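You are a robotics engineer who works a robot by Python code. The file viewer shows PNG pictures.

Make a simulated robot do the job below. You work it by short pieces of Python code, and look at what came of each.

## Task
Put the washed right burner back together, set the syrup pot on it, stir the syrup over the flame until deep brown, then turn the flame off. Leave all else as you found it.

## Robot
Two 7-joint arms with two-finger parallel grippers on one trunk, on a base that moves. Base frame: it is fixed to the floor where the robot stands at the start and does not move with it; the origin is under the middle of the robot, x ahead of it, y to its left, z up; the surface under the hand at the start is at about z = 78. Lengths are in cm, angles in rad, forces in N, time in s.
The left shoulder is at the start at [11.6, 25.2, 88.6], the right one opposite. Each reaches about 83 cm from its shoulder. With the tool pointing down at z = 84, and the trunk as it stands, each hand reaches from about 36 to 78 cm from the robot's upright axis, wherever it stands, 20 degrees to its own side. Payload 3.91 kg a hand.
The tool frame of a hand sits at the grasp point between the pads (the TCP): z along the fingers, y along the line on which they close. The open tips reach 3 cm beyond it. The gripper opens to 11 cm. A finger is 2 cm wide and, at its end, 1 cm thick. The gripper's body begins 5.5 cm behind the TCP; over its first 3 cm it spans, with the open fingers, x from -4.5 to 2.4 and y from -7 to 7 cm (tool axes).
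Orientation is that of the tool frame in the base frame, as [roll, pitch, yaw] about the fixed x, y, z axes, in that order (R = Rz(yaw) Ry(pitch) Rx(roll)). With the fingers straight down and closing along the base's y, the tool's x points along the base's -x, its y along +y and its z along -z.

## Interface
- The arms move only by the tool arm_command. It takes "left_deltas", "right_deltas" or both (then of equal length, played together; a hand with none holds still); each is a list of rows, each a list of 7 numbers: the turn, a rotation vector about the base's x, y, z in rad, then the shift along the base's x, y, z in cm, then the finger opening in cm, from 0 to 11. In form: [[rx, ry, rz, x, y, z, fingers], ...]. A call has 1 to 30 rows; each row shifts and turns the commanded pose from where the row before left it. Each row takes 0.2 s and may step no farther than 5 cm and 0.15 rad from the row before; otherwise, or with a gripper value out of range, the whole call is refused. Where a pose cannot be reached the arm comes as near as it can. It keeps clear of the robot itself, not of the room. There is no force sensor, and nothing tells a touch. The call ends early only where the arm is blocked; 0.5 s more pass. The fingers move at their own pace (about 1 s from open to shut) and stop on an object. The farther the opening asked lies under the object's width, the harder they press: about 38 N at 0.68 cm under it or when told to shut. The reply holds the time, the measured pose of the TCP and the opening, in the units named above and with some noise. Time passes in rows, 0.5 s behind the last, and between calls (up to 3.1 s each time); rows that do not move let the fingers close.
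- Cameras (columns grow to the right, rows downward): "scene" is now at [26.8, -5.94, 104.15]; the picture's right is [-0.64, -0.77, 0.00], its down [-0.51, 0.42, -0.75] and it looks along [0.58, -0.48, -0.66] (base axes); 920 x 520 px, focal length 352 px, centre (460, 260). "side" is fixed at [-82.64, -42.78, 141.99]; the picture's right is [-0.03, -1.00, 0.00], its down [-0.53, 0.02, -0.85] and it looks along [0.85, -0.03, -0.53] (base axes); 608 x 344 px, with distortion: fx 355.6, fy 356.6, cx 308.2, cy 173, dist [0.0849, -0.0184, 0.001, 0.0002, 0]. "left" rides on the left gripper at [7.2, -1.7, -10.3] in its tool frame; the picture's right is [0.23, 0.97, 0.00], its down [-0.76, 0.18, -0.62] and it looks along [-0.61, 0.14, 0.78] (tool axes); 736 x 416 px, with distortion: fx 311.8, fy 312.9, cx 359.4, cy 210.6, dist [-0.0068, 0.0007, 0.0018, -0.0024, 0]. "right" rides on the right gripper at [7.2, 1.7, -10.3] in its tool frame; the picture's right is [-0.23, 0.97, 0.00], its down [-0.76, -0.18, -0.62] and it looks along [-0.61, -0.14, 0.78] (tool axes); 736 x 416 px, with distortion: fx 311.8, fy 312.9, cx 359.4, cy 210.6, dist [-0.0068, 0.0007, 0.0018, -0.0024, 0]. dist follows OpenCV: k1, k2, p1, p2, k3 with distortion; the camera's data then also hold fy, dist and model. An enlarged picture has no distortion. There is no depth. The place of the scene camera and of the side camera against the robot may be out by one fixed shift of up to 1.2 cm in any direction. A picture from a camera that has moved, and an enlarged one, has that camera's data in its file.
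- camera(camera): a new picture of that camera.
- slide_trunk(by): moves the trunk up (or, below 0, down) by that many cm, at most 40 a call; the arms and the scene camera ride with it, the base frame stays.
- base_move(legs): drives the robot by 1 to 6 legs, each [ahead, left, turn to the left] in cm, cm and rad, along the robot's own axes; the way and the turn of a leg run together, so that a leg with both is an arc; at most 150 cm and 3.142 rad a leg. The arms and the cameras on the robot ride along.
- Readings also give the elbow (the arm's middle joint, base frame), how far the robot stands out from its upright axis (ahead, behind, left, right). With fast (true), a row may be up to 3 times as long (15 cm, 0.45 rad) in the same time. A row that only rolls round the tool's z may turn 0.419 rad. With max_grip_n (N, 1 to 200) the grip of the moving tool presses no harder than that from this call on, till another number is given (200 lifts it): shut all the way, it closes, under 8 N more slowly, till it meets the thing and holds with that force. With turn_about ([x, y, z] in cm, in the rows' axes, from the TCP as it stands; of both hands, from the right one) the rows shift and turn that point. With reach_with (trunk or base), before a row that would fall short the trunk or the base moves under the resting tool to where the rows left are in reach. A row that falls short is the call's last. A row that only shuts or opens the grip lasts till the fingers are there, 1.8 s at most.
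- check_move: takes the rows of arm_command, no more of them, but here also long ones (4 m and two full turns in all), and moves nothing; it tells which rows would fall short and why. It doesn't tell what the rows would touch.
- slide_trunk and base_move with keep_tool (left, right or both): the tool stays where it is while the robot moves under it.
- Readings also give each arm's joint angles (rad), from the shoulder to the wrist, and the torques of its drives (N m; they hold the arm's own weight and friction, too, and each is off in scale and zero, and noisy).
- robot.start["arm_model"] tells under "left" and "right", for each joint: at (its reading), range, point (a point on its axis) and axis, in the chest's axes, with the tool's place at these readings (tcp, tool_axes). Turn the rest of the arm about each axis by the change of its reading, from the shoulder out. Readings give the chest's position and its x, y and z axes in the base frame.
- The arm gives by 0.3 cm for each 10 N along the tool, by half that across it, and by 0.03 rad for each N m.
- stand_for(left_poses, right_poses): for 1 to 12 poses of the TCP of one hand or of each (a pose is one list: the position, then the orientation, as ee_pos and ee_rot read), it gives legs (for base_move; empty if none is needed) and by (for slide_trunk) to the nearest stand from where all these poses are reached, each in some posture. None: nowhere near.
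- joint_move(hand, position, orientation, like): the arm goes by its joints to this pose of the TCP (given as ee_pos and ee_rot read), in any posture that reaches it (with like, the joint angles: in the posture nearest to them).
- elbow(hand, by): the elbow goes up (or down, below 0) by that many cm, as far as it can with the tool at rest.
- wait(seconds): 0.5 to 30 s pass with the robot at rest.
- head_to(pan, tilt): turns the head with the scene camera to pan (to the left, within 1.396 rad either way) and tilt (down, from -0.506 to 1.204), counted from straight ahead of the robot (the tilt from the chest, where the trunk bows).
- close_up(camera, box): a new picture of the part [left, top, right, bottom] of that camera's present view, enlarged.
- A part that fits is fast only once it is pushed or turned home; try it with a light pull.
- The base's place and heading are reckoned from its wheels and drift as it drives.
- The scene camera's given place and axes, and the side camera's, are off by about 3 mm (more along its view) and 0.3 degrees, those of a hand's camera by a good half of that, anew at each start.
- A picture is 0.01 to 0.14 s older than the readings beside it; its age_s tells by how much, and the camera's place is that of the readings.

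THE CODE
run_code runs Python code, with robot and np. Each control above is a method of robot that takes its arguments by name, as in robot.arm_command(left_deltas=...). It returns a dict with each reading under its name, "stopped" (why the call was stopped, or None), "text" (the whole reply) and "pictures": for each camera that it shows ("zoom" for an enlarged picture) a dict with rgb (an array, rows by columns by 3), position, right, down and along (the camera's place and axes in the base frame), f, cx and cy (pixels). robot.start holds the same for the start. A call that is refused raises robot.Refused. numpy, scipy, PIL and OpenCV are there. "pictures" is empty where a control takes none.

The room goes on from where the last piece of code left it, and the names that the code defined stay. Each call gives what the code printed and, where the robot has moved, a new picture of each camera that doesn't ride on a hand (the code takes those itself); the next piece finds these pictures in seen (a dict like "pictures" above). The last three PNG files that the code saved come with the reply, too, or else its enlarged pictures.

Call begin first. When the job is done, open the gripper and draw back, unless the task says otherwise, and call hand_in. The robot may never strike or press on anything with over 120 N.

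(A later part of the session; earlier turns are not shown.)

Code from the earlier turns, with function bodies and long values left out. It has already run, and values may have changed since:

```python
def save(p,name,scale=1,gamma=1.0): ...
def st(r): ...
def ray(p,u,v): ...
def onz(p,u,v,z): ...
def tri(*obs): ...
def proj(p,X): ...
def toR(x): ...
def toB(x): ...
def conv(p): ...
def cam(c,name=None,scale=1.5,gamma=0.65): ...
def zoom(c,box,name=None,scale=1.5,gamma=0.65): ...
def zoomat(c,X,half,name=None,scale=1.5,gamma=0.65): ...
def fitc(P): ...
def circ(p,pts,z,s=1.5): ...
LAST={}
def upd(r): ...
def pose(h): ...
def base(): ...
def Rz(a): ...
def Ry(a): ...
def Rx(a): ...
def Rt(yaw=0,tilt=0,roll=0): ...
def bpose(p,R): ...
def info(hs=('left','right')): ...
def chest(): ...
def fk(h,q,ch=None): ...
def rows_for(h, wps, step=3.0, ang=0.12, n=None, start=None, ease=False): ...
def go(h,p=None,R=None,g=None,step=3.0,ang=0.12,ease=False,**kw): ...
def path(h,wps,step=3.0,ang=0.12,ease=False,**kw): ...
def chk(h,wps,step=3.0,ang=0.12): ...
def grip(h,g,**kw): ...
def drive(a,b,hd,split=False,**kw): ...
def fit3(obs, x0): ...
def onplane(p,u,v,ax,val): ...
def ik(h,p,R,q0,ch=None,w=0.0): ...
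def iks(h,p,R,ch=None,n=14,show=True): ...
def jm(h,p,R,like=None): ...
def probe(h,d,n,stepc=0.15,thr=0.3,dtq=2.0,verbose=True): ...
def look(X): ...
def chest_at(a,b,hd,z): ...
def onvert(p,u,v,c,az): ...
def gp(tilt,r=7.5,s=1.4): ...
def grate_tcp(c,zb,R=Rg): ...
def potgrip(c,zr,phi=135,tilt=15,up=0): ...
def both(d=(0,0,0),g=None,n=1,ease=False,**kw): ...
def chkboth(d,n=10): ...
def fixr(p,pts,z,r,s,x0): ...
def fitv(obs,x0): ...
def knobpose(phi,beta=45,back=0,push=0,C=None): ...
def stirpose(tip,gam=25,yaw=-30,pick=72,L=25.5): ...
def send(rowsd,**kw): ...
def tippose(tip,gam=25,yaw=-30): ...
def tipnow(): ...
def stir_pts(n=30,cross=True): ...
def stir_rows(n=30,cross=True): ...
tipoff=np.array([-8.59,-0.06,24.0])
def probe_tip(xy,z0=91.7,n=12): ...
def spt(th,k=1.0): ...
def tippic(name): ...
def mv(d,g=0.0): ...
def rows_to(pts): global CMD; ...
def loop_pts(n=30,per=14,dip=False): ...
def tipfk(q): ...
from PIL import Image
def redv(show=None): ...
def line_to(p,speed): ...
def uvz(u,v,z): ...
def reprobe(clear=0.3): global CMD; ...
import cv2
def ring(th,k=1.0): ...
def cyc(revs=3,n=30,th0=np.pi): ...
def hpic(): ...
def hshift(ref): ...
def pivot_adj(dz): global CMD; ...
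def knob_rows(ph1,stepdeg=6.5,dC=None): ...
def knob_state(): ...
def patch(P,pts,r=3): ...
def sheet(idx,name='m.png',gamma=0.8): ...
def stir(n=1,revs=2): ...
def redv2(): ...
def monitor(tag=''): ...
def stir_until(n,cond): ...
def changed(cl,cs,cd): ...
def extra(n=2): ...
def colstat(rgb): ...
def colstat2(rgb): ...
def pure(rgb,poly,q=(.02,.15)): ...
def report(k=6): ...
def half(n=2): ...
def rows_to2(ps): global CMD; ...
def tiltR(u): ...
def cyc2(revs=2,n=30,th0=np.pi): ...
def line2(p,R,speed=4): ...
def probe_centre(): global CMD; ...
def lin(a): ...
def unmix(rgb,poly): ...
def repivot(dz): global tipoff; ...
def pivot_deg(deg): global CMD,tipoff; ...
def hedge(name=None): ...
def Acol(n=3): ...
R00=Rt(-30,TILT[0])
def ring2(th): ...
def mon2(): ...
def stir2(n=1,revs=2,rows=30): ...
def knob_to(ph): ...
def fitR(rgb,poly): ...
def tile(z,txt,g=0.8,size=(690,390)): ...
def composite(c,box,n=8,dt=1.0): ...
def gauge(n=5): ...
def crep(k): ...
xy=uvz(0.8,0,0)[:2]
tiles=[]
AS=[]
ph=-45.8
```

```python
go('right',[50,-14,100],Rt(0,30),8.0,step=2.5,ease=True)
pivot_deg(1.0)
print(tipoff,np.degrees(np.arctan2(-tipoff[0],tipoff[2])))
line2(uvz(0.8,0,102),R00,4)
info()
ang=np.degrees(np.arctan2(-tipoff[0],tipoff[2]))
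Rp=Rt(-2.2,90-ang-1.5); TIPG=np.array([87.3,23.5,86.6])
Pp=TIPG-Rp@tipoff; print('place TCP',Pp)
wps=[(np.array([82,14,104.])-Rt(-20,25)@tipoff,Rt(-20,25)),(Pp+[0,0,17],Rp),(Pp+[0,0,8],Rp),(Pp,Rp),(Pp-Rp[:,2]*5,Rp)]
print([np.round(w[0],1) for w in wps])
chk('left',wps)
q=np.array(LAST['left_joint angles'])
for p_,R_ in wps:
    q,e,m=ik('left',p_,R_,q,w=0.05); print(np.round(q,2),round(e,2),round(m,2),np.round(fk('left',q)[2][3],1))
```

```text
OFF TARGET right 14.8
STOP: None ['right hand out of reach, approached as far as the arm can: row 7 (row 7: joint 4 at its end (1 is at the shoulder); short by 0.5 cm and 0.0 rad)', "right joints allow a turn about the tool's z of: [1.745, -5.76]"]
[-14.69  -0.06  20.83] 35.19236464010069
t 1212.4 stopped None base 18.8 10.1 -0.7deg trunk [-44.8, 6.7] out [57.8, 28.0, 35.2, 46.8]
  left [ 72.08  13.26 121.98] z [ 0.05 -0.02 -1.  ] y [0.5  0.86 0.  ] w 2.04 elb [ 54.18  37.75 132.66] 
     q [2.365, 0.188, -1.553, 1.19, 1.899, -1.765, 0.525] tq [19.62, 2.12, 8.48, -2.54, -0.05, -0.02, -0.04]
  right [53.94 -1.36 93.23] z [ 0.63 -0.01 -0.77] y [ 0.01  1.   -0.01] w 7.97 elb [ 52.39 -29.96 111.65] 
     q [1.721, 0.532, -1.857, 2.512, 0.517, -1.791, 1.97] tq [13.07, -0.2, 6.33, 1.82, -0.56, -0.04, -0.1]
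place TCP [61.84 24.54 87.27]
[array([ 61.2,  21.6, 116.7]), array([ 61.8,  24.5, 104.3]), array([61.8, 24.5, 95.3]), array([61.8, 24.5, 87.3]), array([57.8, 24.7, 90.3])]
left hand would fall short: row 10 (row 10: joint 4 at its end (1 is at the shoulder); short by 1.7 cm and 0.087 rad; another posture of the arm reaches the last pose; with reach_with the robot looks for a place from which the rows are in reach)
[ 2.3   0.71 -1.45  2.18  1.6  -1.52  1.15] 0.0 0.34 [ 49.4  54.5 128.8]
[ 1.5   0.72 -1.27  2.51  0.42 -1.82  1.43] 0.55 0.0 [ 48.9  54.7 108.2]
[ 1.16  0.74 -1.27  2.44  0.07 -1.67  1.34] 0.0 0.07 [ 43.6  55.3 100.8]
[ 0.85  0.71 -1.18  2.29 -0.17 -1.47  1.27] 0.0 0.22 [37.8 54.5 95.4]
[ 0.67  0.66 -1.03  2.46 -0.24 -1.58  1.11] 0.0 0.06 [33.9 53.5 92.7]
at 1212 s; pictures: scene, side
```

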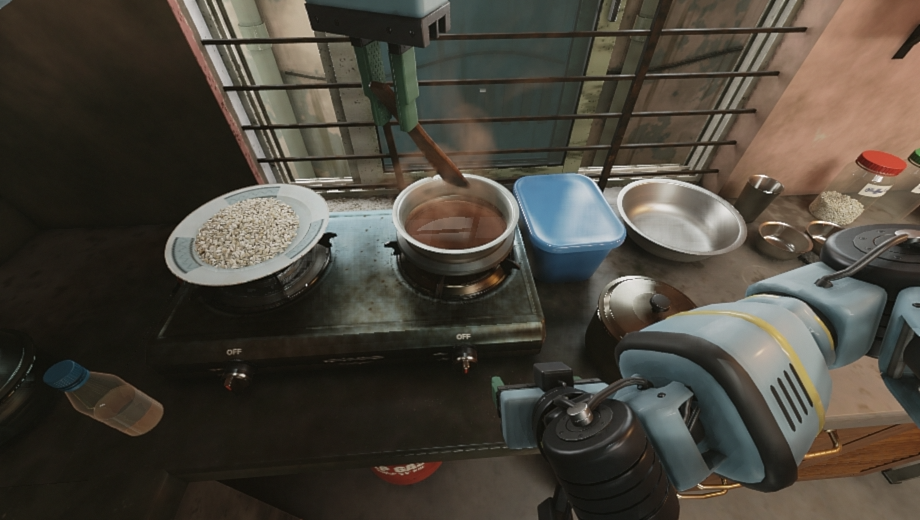

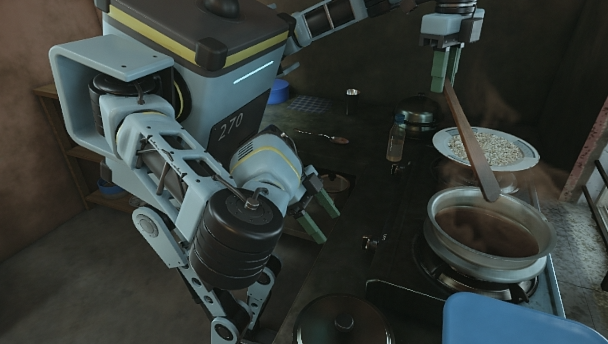

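```python
drive(8.6,9.5,-0.6)
info()
print('tip',tipnow())
wps=[(np.array([82,20,105.])-Rt(-14,32)@tipoff,Rt(-14,32)),(Pp+[0,0,17],Rp),(Pp+[0,0,8],Rp),(Pp,Rp),(Pp-Rp[:,2]*5,Rp)]
chk('left',wps)
q=np.array(LAST['left_joint angles'])
for p_,R_ in wps:
    q,e,m=ik('left',p_,R_,q,w=0.05); print(np.round(q,2),round(e,2),round(m,2),np.round(fk('left',q)[2][3],1))
```

```text
t 1213.9 stopped None base 8.4 9.5 -0.6deg trunk [-44.7, 6.7] out [57.7, 28.0, 35.2, 46.8]
  left [ 61.71  12.53 122.06] z [ 0.05 -0.02 -1.  ] y [0.5  0.86 0.01] w 2.04 elb [ 44.28  37.59 132.85] 
     q [2.365, 0.188, -1.553, 1.19, 1.899, -1.765, 0.525] tq [19.77, 2.99, 8.42, -2.15, -0.11, 0.15, 0.07]
  right [43.71 -1.99 93.42] z [ 0.63 -0.01 -0.77] y [ 0.01  1.   -0.  ] w 7.97 elb [ 42.02 -30.62 111.61] 
     q [1.723, 0.534, -1.855, 2.51, 0.518, -1.791, 1.969] tq [12.81, -0.1, 6.18, 2.16, -0.66, -0.08, -0.08]
tip [ 75.45   4.58 102.11]
every row is in reach
[ 2.17  0.81 -1.46  2.05  1.36 -1.45  1.03] 0.0 0.46 [ 38.3  56.3 124.9]
[ 1.76  0.77 -1.48  2.2   0.53 -1.46  1.43] 0.0 0.31 [ 39.6  55.2 114.6]
[ 1.36  0.73 -1.32  2.13  0.24 -1.41  1.33] 0.0 0.39 [ 36.7  54.3 105. ]
[ 1.08  0.67 -1.2   1.99  0.03 -1.28  1.26] 0.0 0.52 [32.9 52.8 98.6]
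[ 0.94  0.67 -1.04  2.18 -0.   -1.41  1.15] 0.0 0.33 [30.1 53.  96.4]
at 1214 s; pictures: scene, side
```

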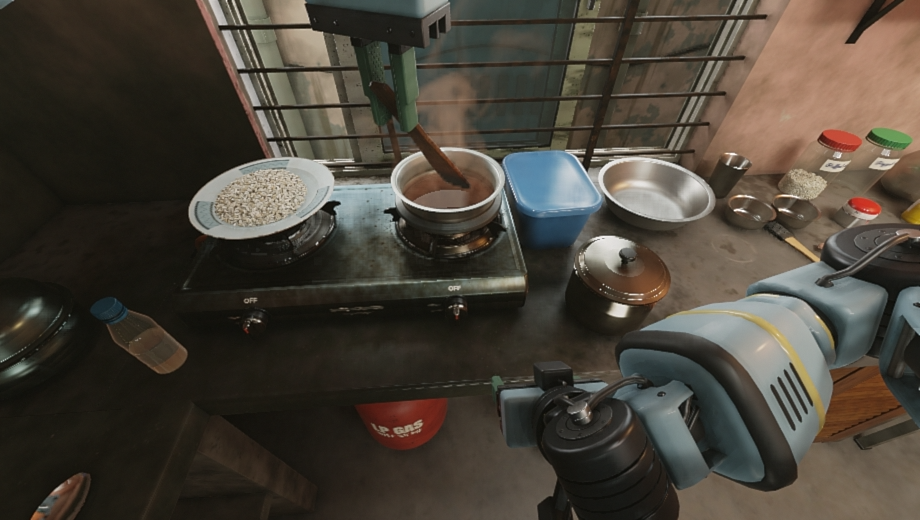

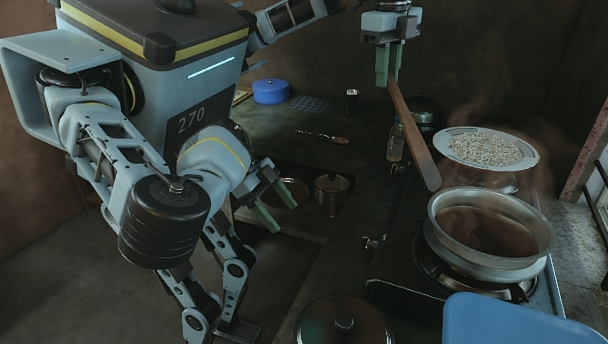

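```python
path('left',wps[:2]); info(['left']); print(tipnow())
go('left',Pp+[0,0,13],Rp,step=2)
L1=cam('left','l1.png',1.8,0.6)
S1=cam('scene'); 
for nm,X in (('knobR',[61.7,6.48,82.3]),('pot',[85.15,5.95,97.5]),('tip',tipnow()),('tipgoal',TIPG),('hgoal',[59.4,24.45,87.1])):
    print(nm,proj(S1,np.array(X,float)),proj(L1,np.array(X,float))*1.8)
Z3=zoom('side',[330,90,560,220],'z3.png',2,0.55)
```

```text
t 1216.5 stopped None base 8.3 9.5 -0.6deg trunk [-44.7, 6.7] out [56.2, 28.0, 52.7, 46.8]
  left [ 61.99  24.45 104.39] z [ 0.8  -0.03 -0.6 ] y [ 0.04  1.   -0.  ] w 2.04 elb [ 40.29  54.57 120.74] 
     q [2.053, 0.749, -1.799, 2.196, 0.607, -1.34, 1.614] tq [15.96, 0.98, 9.73, -0.28, -0.8, -0.01, 0.0]
[ 87.44  23.4  103.59]
knobR [[454.89 317.  ]] [[-126.33 -758.65]]
pot [[447.68 171.46]] [[316.3  253.87]]
tip [[354.81 159.94]] [[595.99 344.48]]
tipgoal [[368.05 213.09]] [[631.25 152.8 ]]
hgoal [[345.75 320.15]] [[ 779.95 -360.36]]
at 1218 s; pictures: scene, side, l1.png, z3.png
```

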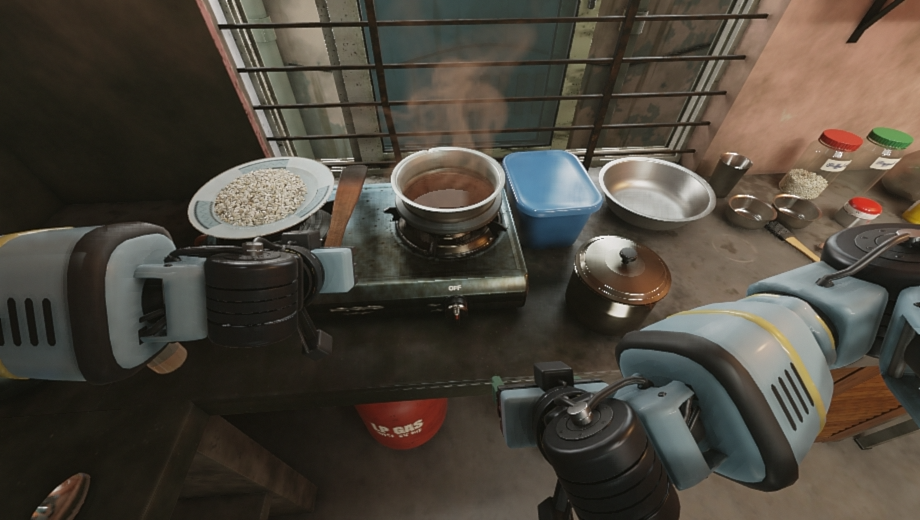

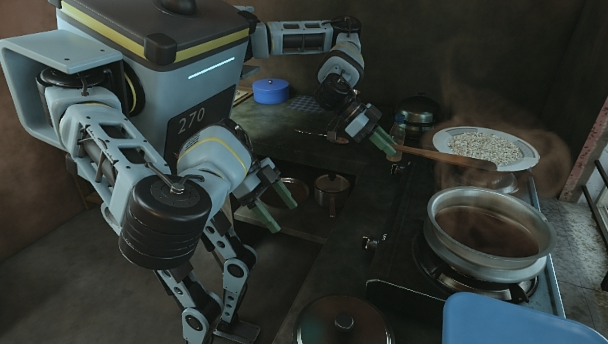

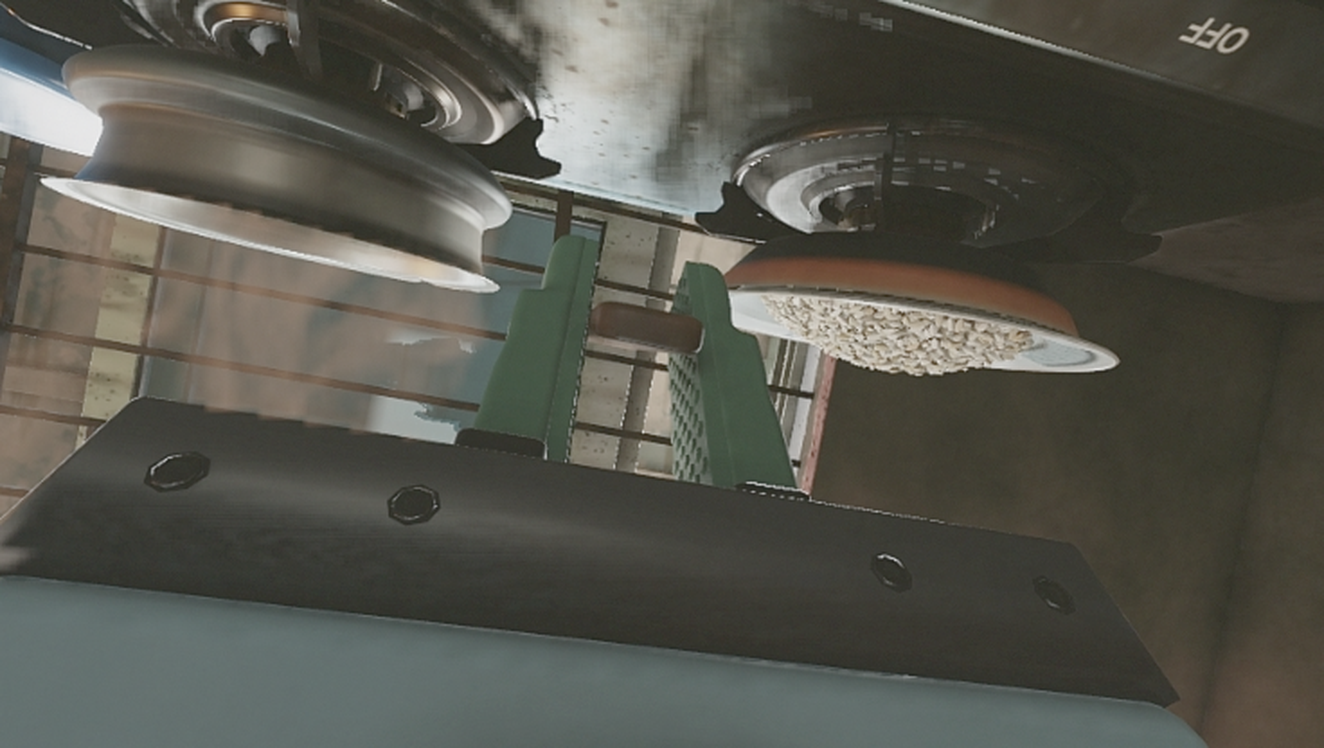

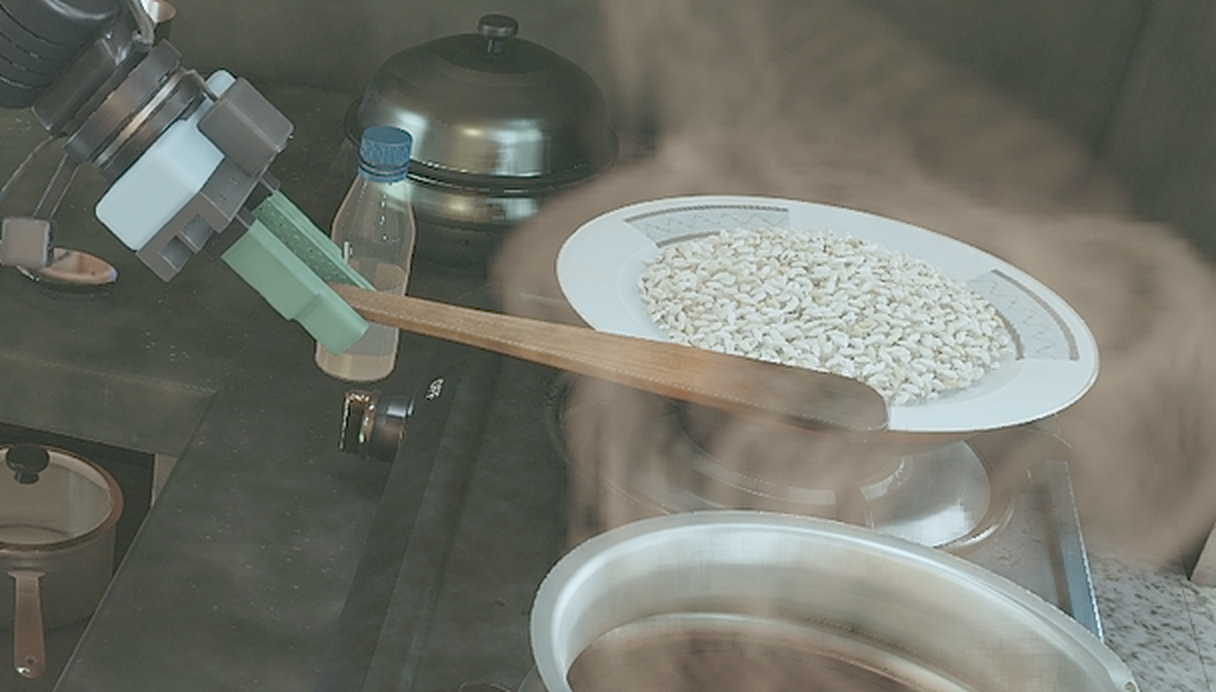

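```python
def onb(P,uv,b):
    d=P['along']+(uv[0]-P['cx'])/P['f']*P['right']+(uv[1]-P['cy'])/P['f']*P['down']
    s=(b-P['position'][1])/d[1]; return P['position']+s*d
print(Z3.keys())
p,R=pose('left'); print('TCP',p,proj(Z3,p)*2, 'tip model',tipnow(),proj(Z3,tipnow())*2)
for nm,uv,b in (('tip mid',(888,413),23.5),('shaft',(600,355),24.0),('handle',(380,306),24.45)):
    print(nm,onb(Z3,np.array(uv)/2.,b))
for s in (-1,1):
    f=p+R@np.array([0,s*1.5,3.0]); print('finger tip',proj(Z3,f)*2)
Z4=zoom('side',[365,125,425,159],'z4.png',2,0.55)
Z5=zoom('scene',[310,150,410,260],'z5.png',1.5,0.7)
```

```text
dict_keys(['position', 'right', 'down', 'along', 'f', 'cx', 'cy', 'age_s', 'rgb', 'room'])
TCP [ 61.73  24.56 100.29] [[344.18 282.04]] tip model [87.19 23.51 99.69] [[927.89 405.66]]
tip mid [85.79 23.5  99.01]
shaft [73.69 24.   99.11]
handle [63.56 24.45 99.42]
finger tip [[383.   338.71]]
finger tip [[396.15 311.4 ]]
at 1218 s; pictures: z4.png, z5.png
```

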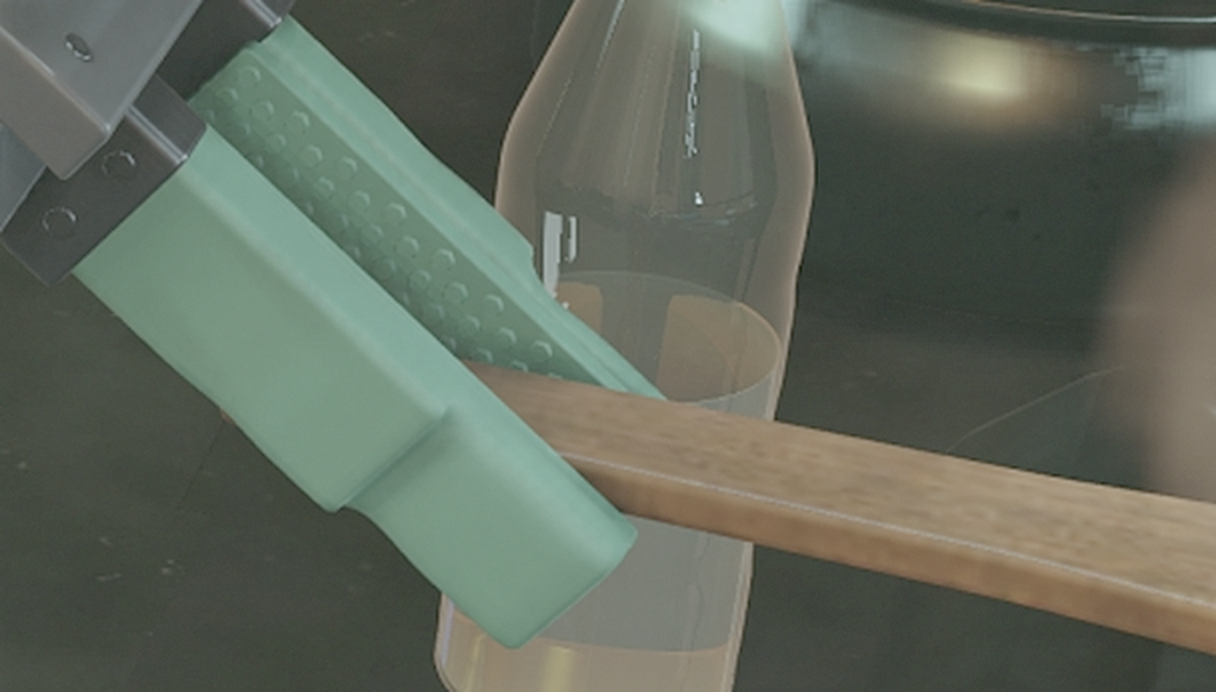

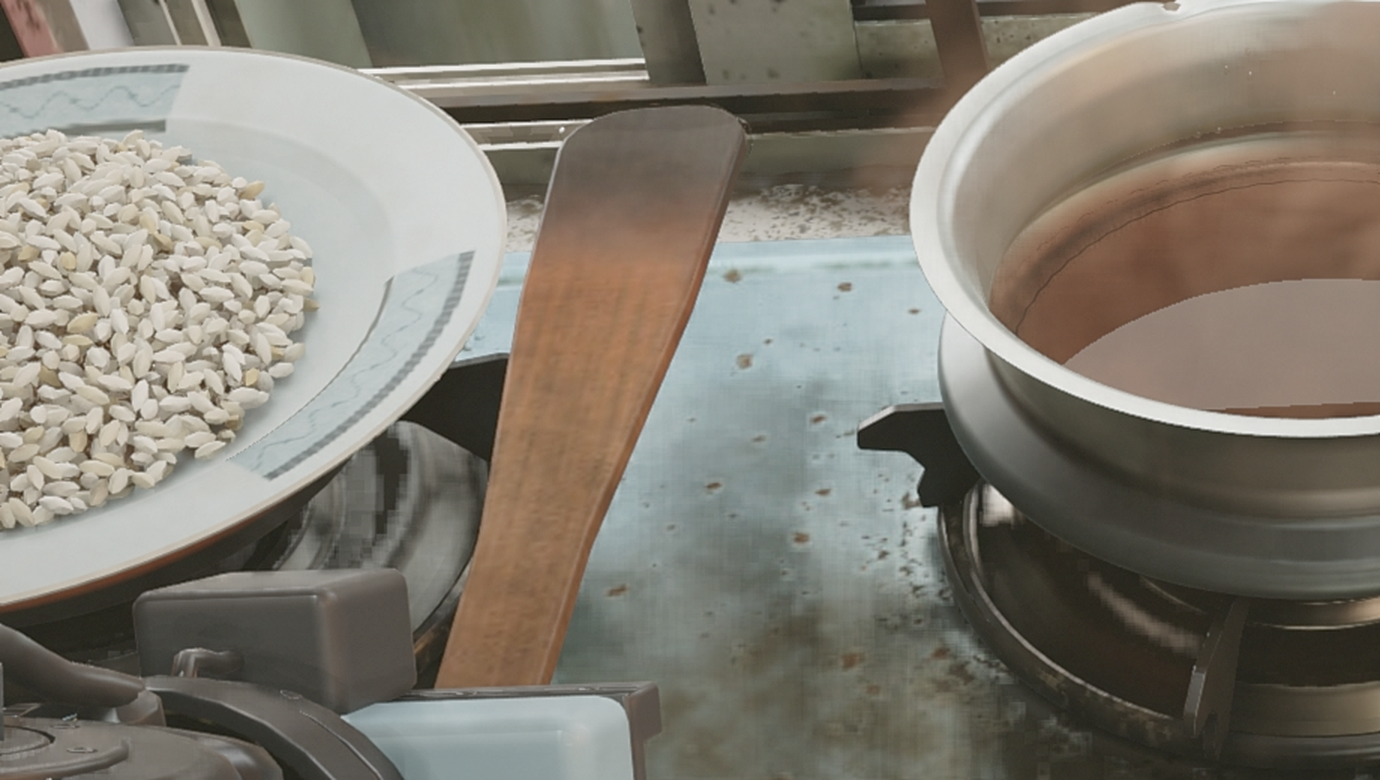

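```python
go('left',[Pp[0],Pp[1],93.5],Rp,step=1.5)
go('left',[Pp[0],Pp[1],88.6],Rp,step=1.2)
upd(robot.wait(seconds=0.5)); info(['left'])
p,lag=probe('left',[0,0,-1],13,stepc=0.12,thr=0.3,dtq=2.5)
info(['left'])
L1=cam('left','l1.png',1.8,0.6)
Z4=zoom('side',[350,150,470,218],'z4.png',2,0.55)
```

```text
t 1221.4 stopped None base 8.3 9.5 -0.6deg trunk [-44.7, 6.7] out [56.3, 28.0, 51.0, 46.8]
  left [62.01 24.46 88.63] z [ 0.8  -0.03 -0.6 ] y [ 0.04  1.   -0.  ] w 2.04 elb [ 40.99  52.78 112.49] 
     q [1.758, 0.668, -1.97, 2.021, 0.194, -1.234, 1.812] tq [16.94, 1.45, 9.13, 2.02, -0.78, -0.2, 0.02]
1 [62.04 24.4  88.61] lag 0.10 [-1.05 -0.06 -0.09 -0.37 -0.09 -0.05  0.05]
2 [62.03 24.48 88.46] lag 0.07 [-0.85 -0.32 -0.05 -0.29 -0.06  0.02  0.06]
3 [61.96 24.52 88.31] lag 0.04 [-0.95 -0.11 -0.03 -0.42 -0.11  0.    0.04]
4 [62.02 24.45 88.13] lag -0.02 [-0.79 -0.25  0.   -0.34 -0.08 -0.01  0.05]
5 [62.01 24.52 88.12] lag 0.09 [-0.84 -0.23  0.07  0.02 -0.07  0.    0.04]
6 [61.89 24.44 87.86] lag -0.05 [-0.97 -0.4   0.08 -0.23 -0.08  0.01  0.07]
7 [61.99 24.44 87.78] lag -0.01 [-0.8  -0.33 -0.04 -0.34 -0.07 -0.01  0.06]
8 [62.1  24.38 87.68] lag 0.01 [-0.62 -0.51  0.14 -0.25 -0.09 -0.01  0.02]
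9 [61.89 24.4  87.55] lag 0.00 [-0.77 -0.12 -0.18 -0.16 -0.07 -0.09  0.03]
10 [61.92 24.64 87.39] lag -0.04 [-2.26  0.41 -0.81  0.15  0.55  0.14  0.07]
11 [61.92 24.64 87.37] lag 0.06 [-4.25 -0.29 -1.93  0.06  1.04  0.16  0.08]
t 1226.4 stopped None base 8.3 9.5 -0.6deg trunk [-44.7, 6.7] out [56.3, 28.0, 50.8, 46.8]
  left [61.92 24.64 87.37] z [ 0.81 -0.03 -0.59] y [ 0.04  1.   -0.  ] w 2.04 elb [ 41.05  52.45 111.65] 
     q [1.724, 0.661, -1.972, 1.998, 0.155, -1.229, 1.824] tq [12.69, 1.16, 7.2, 2.08, 0.26, -0.04, 0.1]
at 1226 s; pictures: scene, side, l1.png, z4.png
```

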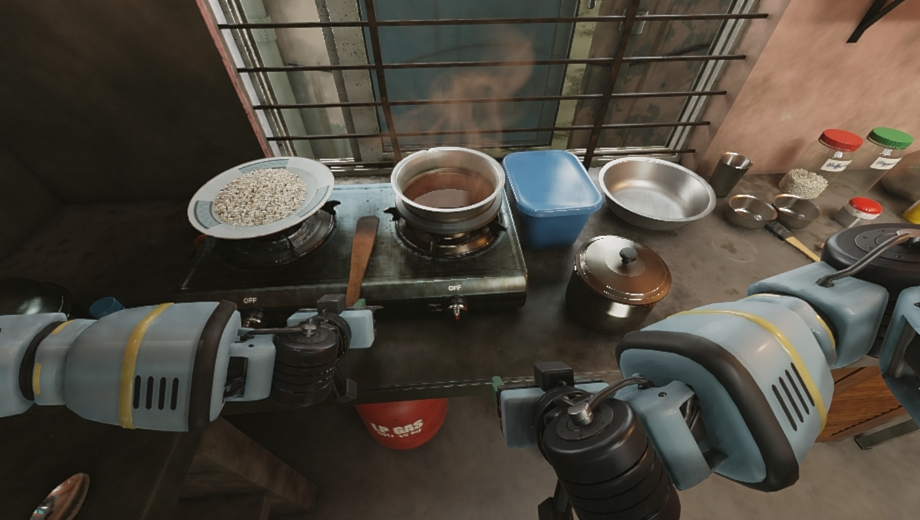

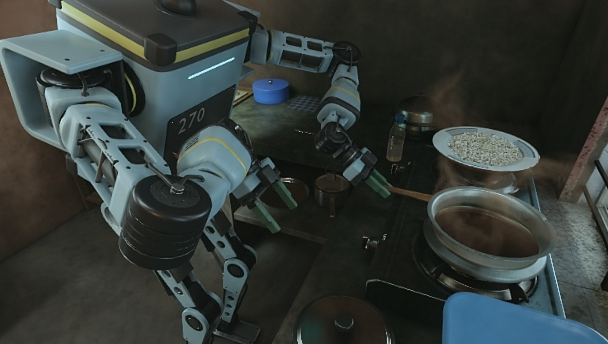

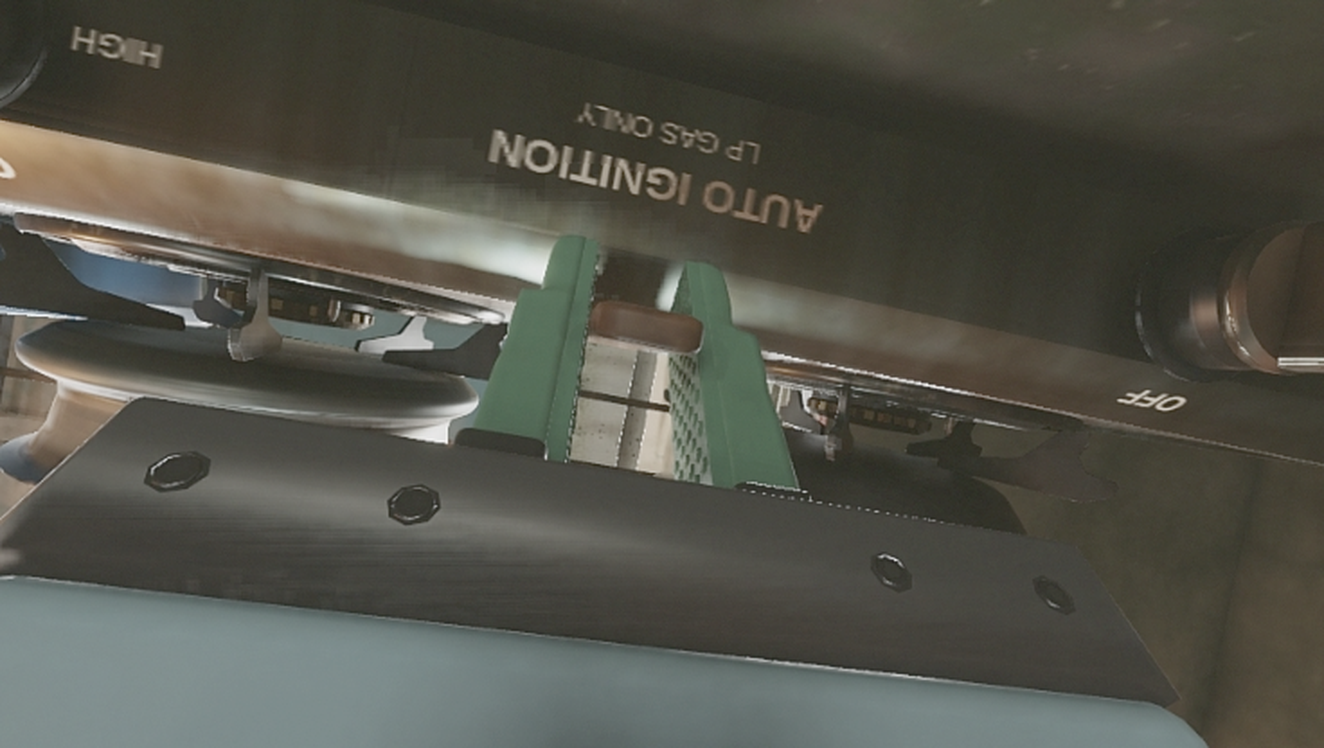

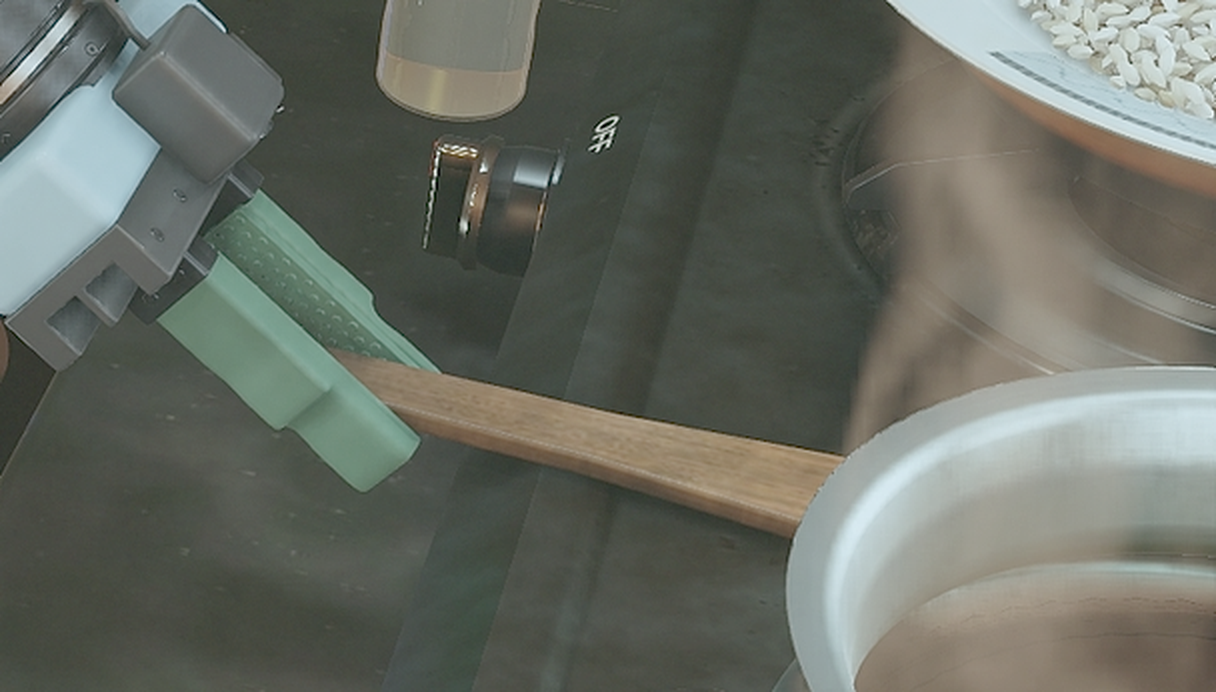

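```python
send({'left':[mv([0,0,0.1],0.0)]})
send({'left':[mv([0,0,0],g) for g in (2.4,2.8,3.4,4.2,5.0,5.0,5.0)]})
info(['left'])
p,R=pose('left')
go('left',p+np.array([-4.5,0.15,3.0]),Rp,5.0,step=1.0)
go('left',p+np.array([-7,0.3,11]),Rt(-2.2,42),8.0,step=2.0)
info(['left'])
L1=cam('left','l1.png',1.8,0.6)
for nm,X in (('tip0',[87.3,23.5,86.6]),('handle0',[59.4,24.45,87.1])): print(nm,proj(L1,np.array(X,float))*1.8)
```

```text
t 1228.9 stopped None base 8.3 9.5 -0.6deg trunk [-44.7, 6.7] out [56.3, 28.0, 50.7, 46.8]
  left [61.99 24.37 87.23] z [ 0.8  -0.03 -0.6 ] y [ 0.04  1.   -0.  ] w 4.95 elb [ 41.05  52.35 111.56] 
     q [1.723, 0.66, -1.97, 1.997, 0.162, -1.227, 1.82] tq [16.17, 2.02, 8.99, 2.1, -0.69, -0.2, 0.02]
t 1232.4 stopped None base 8.3 9.5 -0.6deg trunk [-44.7, 6.7] out [49.1, 28.0, 53.1, 46.8]
  left [54.99 24.59 98.16] z [ 0.67 -0.02 -0.75] y [0.03 1.   0.  ] w 7.96 elb [ 40.1   55.21 118.57] 
     q [1.957, 0.761, -1.836, 2.33, 0.665, -1.424, 1.689] tq [14.81, 0.98, 9.09, 1.28, -0.53, -0.16, -0.02]
tip0 [[599.44 295.55]]
handle0 [[667.85  65.36]]
at 1232 s; pictures: scene, side, l1.png
```

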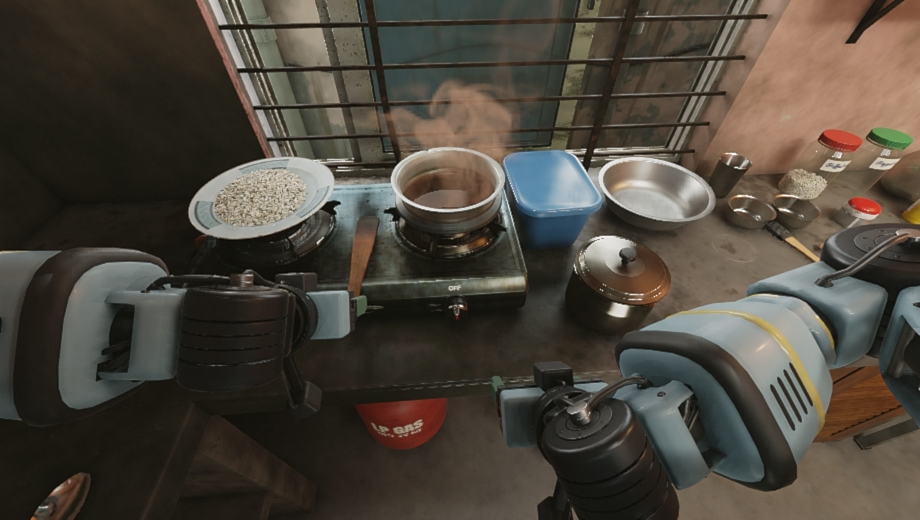

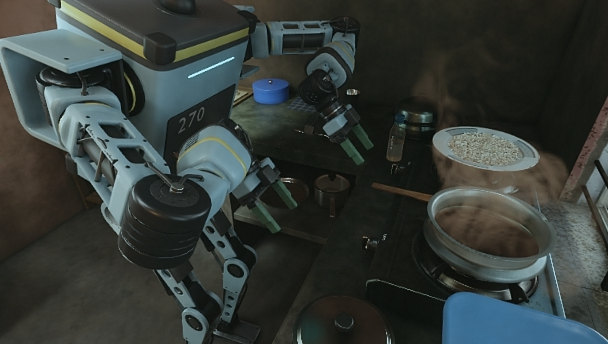

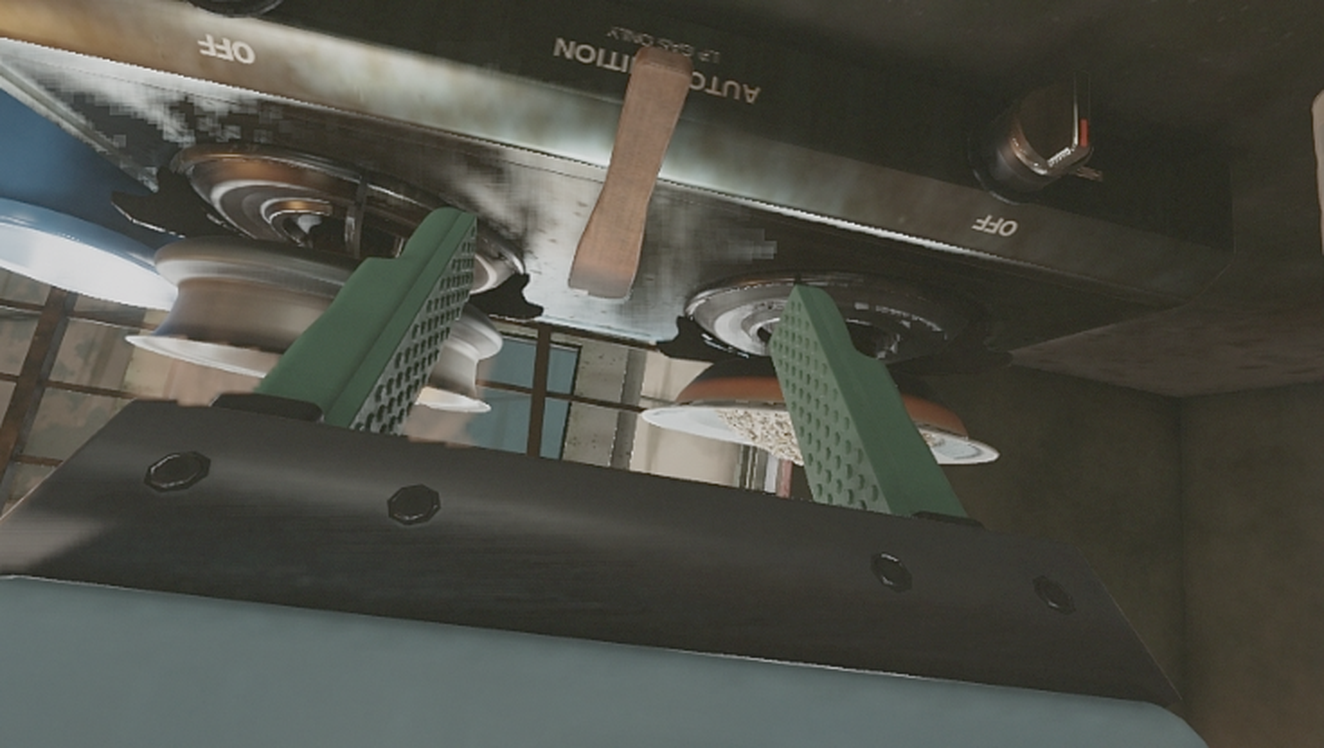

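```python
go('left',[56,27,108],Rt(0,30),9.0,step=2.0)
drive(0.5,9.0,-0.6)
upd(robot.wait(seconds=3)); info()
s0=robot.start['pictures']['side']['rgb']; s1=cam('side')['rgb']
g=lambda a:cv2.resize((255*(a/255.)**0.55).astype(np.uint8),None,fx=2,fy=2,interpolation=cv2.INTER_CUBIC)
Image.fromarray(np.vstack([g(s0),g(s1)])).save('cmp.png')
Z5=zoomat('scene',np.array([80,15,90.]),130,'z5.png',1.5,0.75)
Z6=zoom('side',[410,170,570,300],'z6.png',2,0.8)
```

```text
t 1238.6 stopped None base 0.6 9.0 -0.7deg trunk [-44.5, 6.9] out [49.6, 28.0, 54.2, 46.8]
  left [ 48.28  26.45 108.05] z [ 0.5  -0.   -0.87] y [ 0.  1. -0.] w 8.96 elb [ 30.35  56.16 124.69] 
     q [2.185, 0.824, -1.648, 2.215, 1.244, -1.466, 1.428] tq [15.04, -0.14, 9.2, -1.31, -0.45, 0.05, 0.01]
  right [35.82 -2.53 93.31] z [ 0.63 -0.01 -0.78] y [ 0.01  1.   -0.  ] w 7.97 elb [ 34.2  -30.64 111.43] 
     q [1.73, 0.532, -1.85, 2.515, 0.525, -1.796, 1.969] tq [13.06, -0.41, 6.49, 1.84, -0.53, -0.06, -0.08]
at 1239 s; pictures: scene, side, cmp.png, z5.png, z6.png
```

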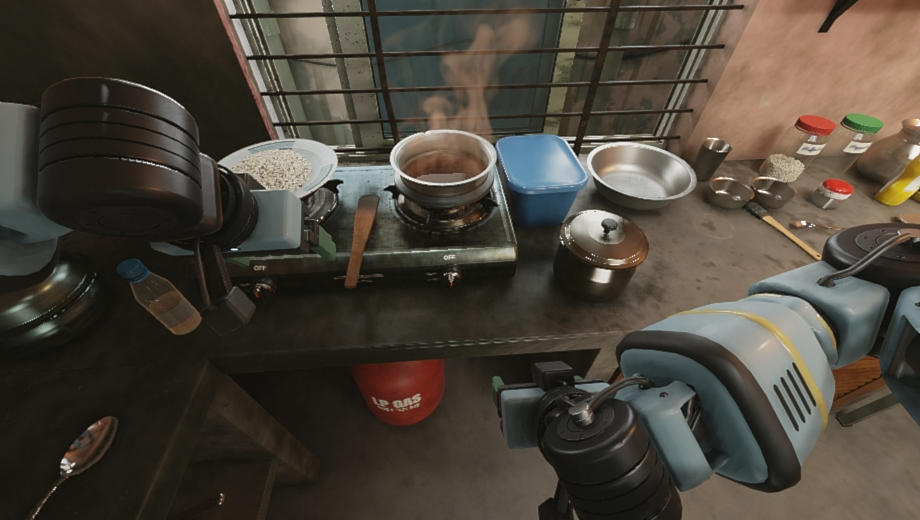

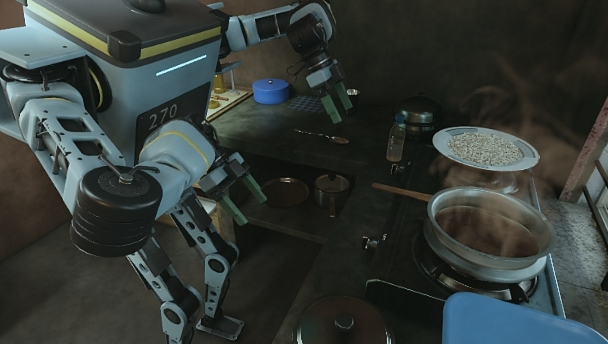

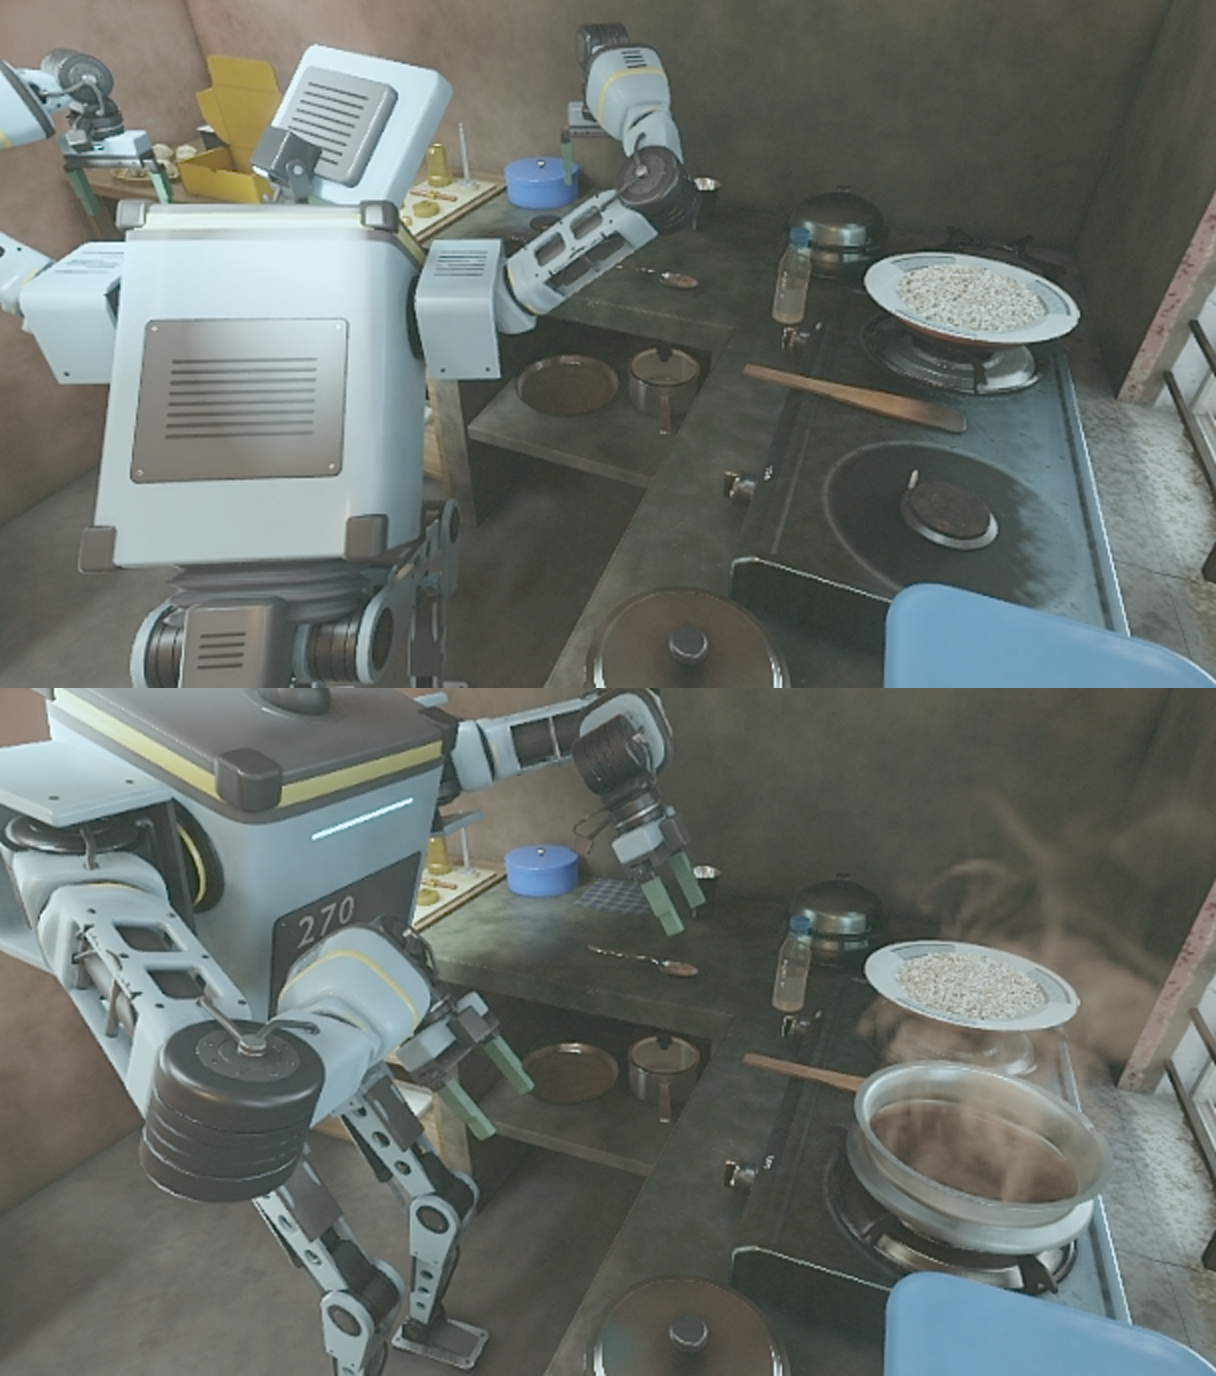

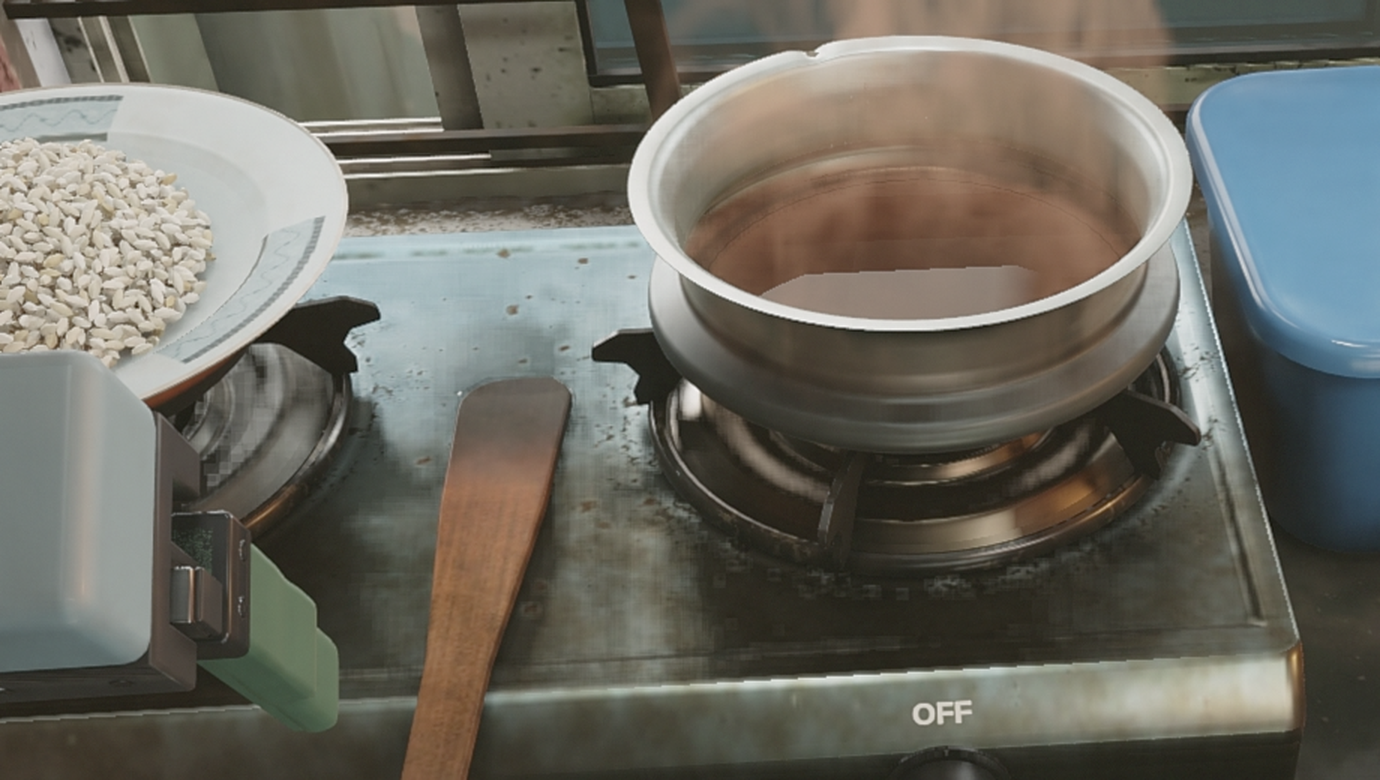

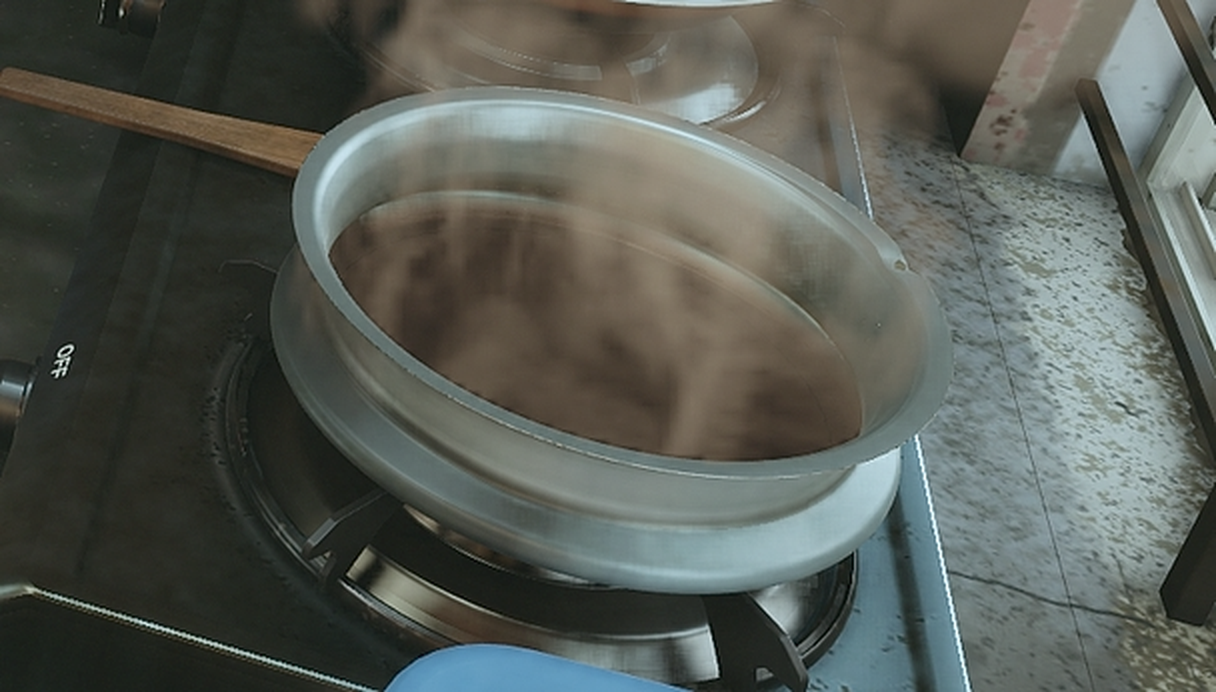

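Request:
hand_in()

```text
Handed in.
```

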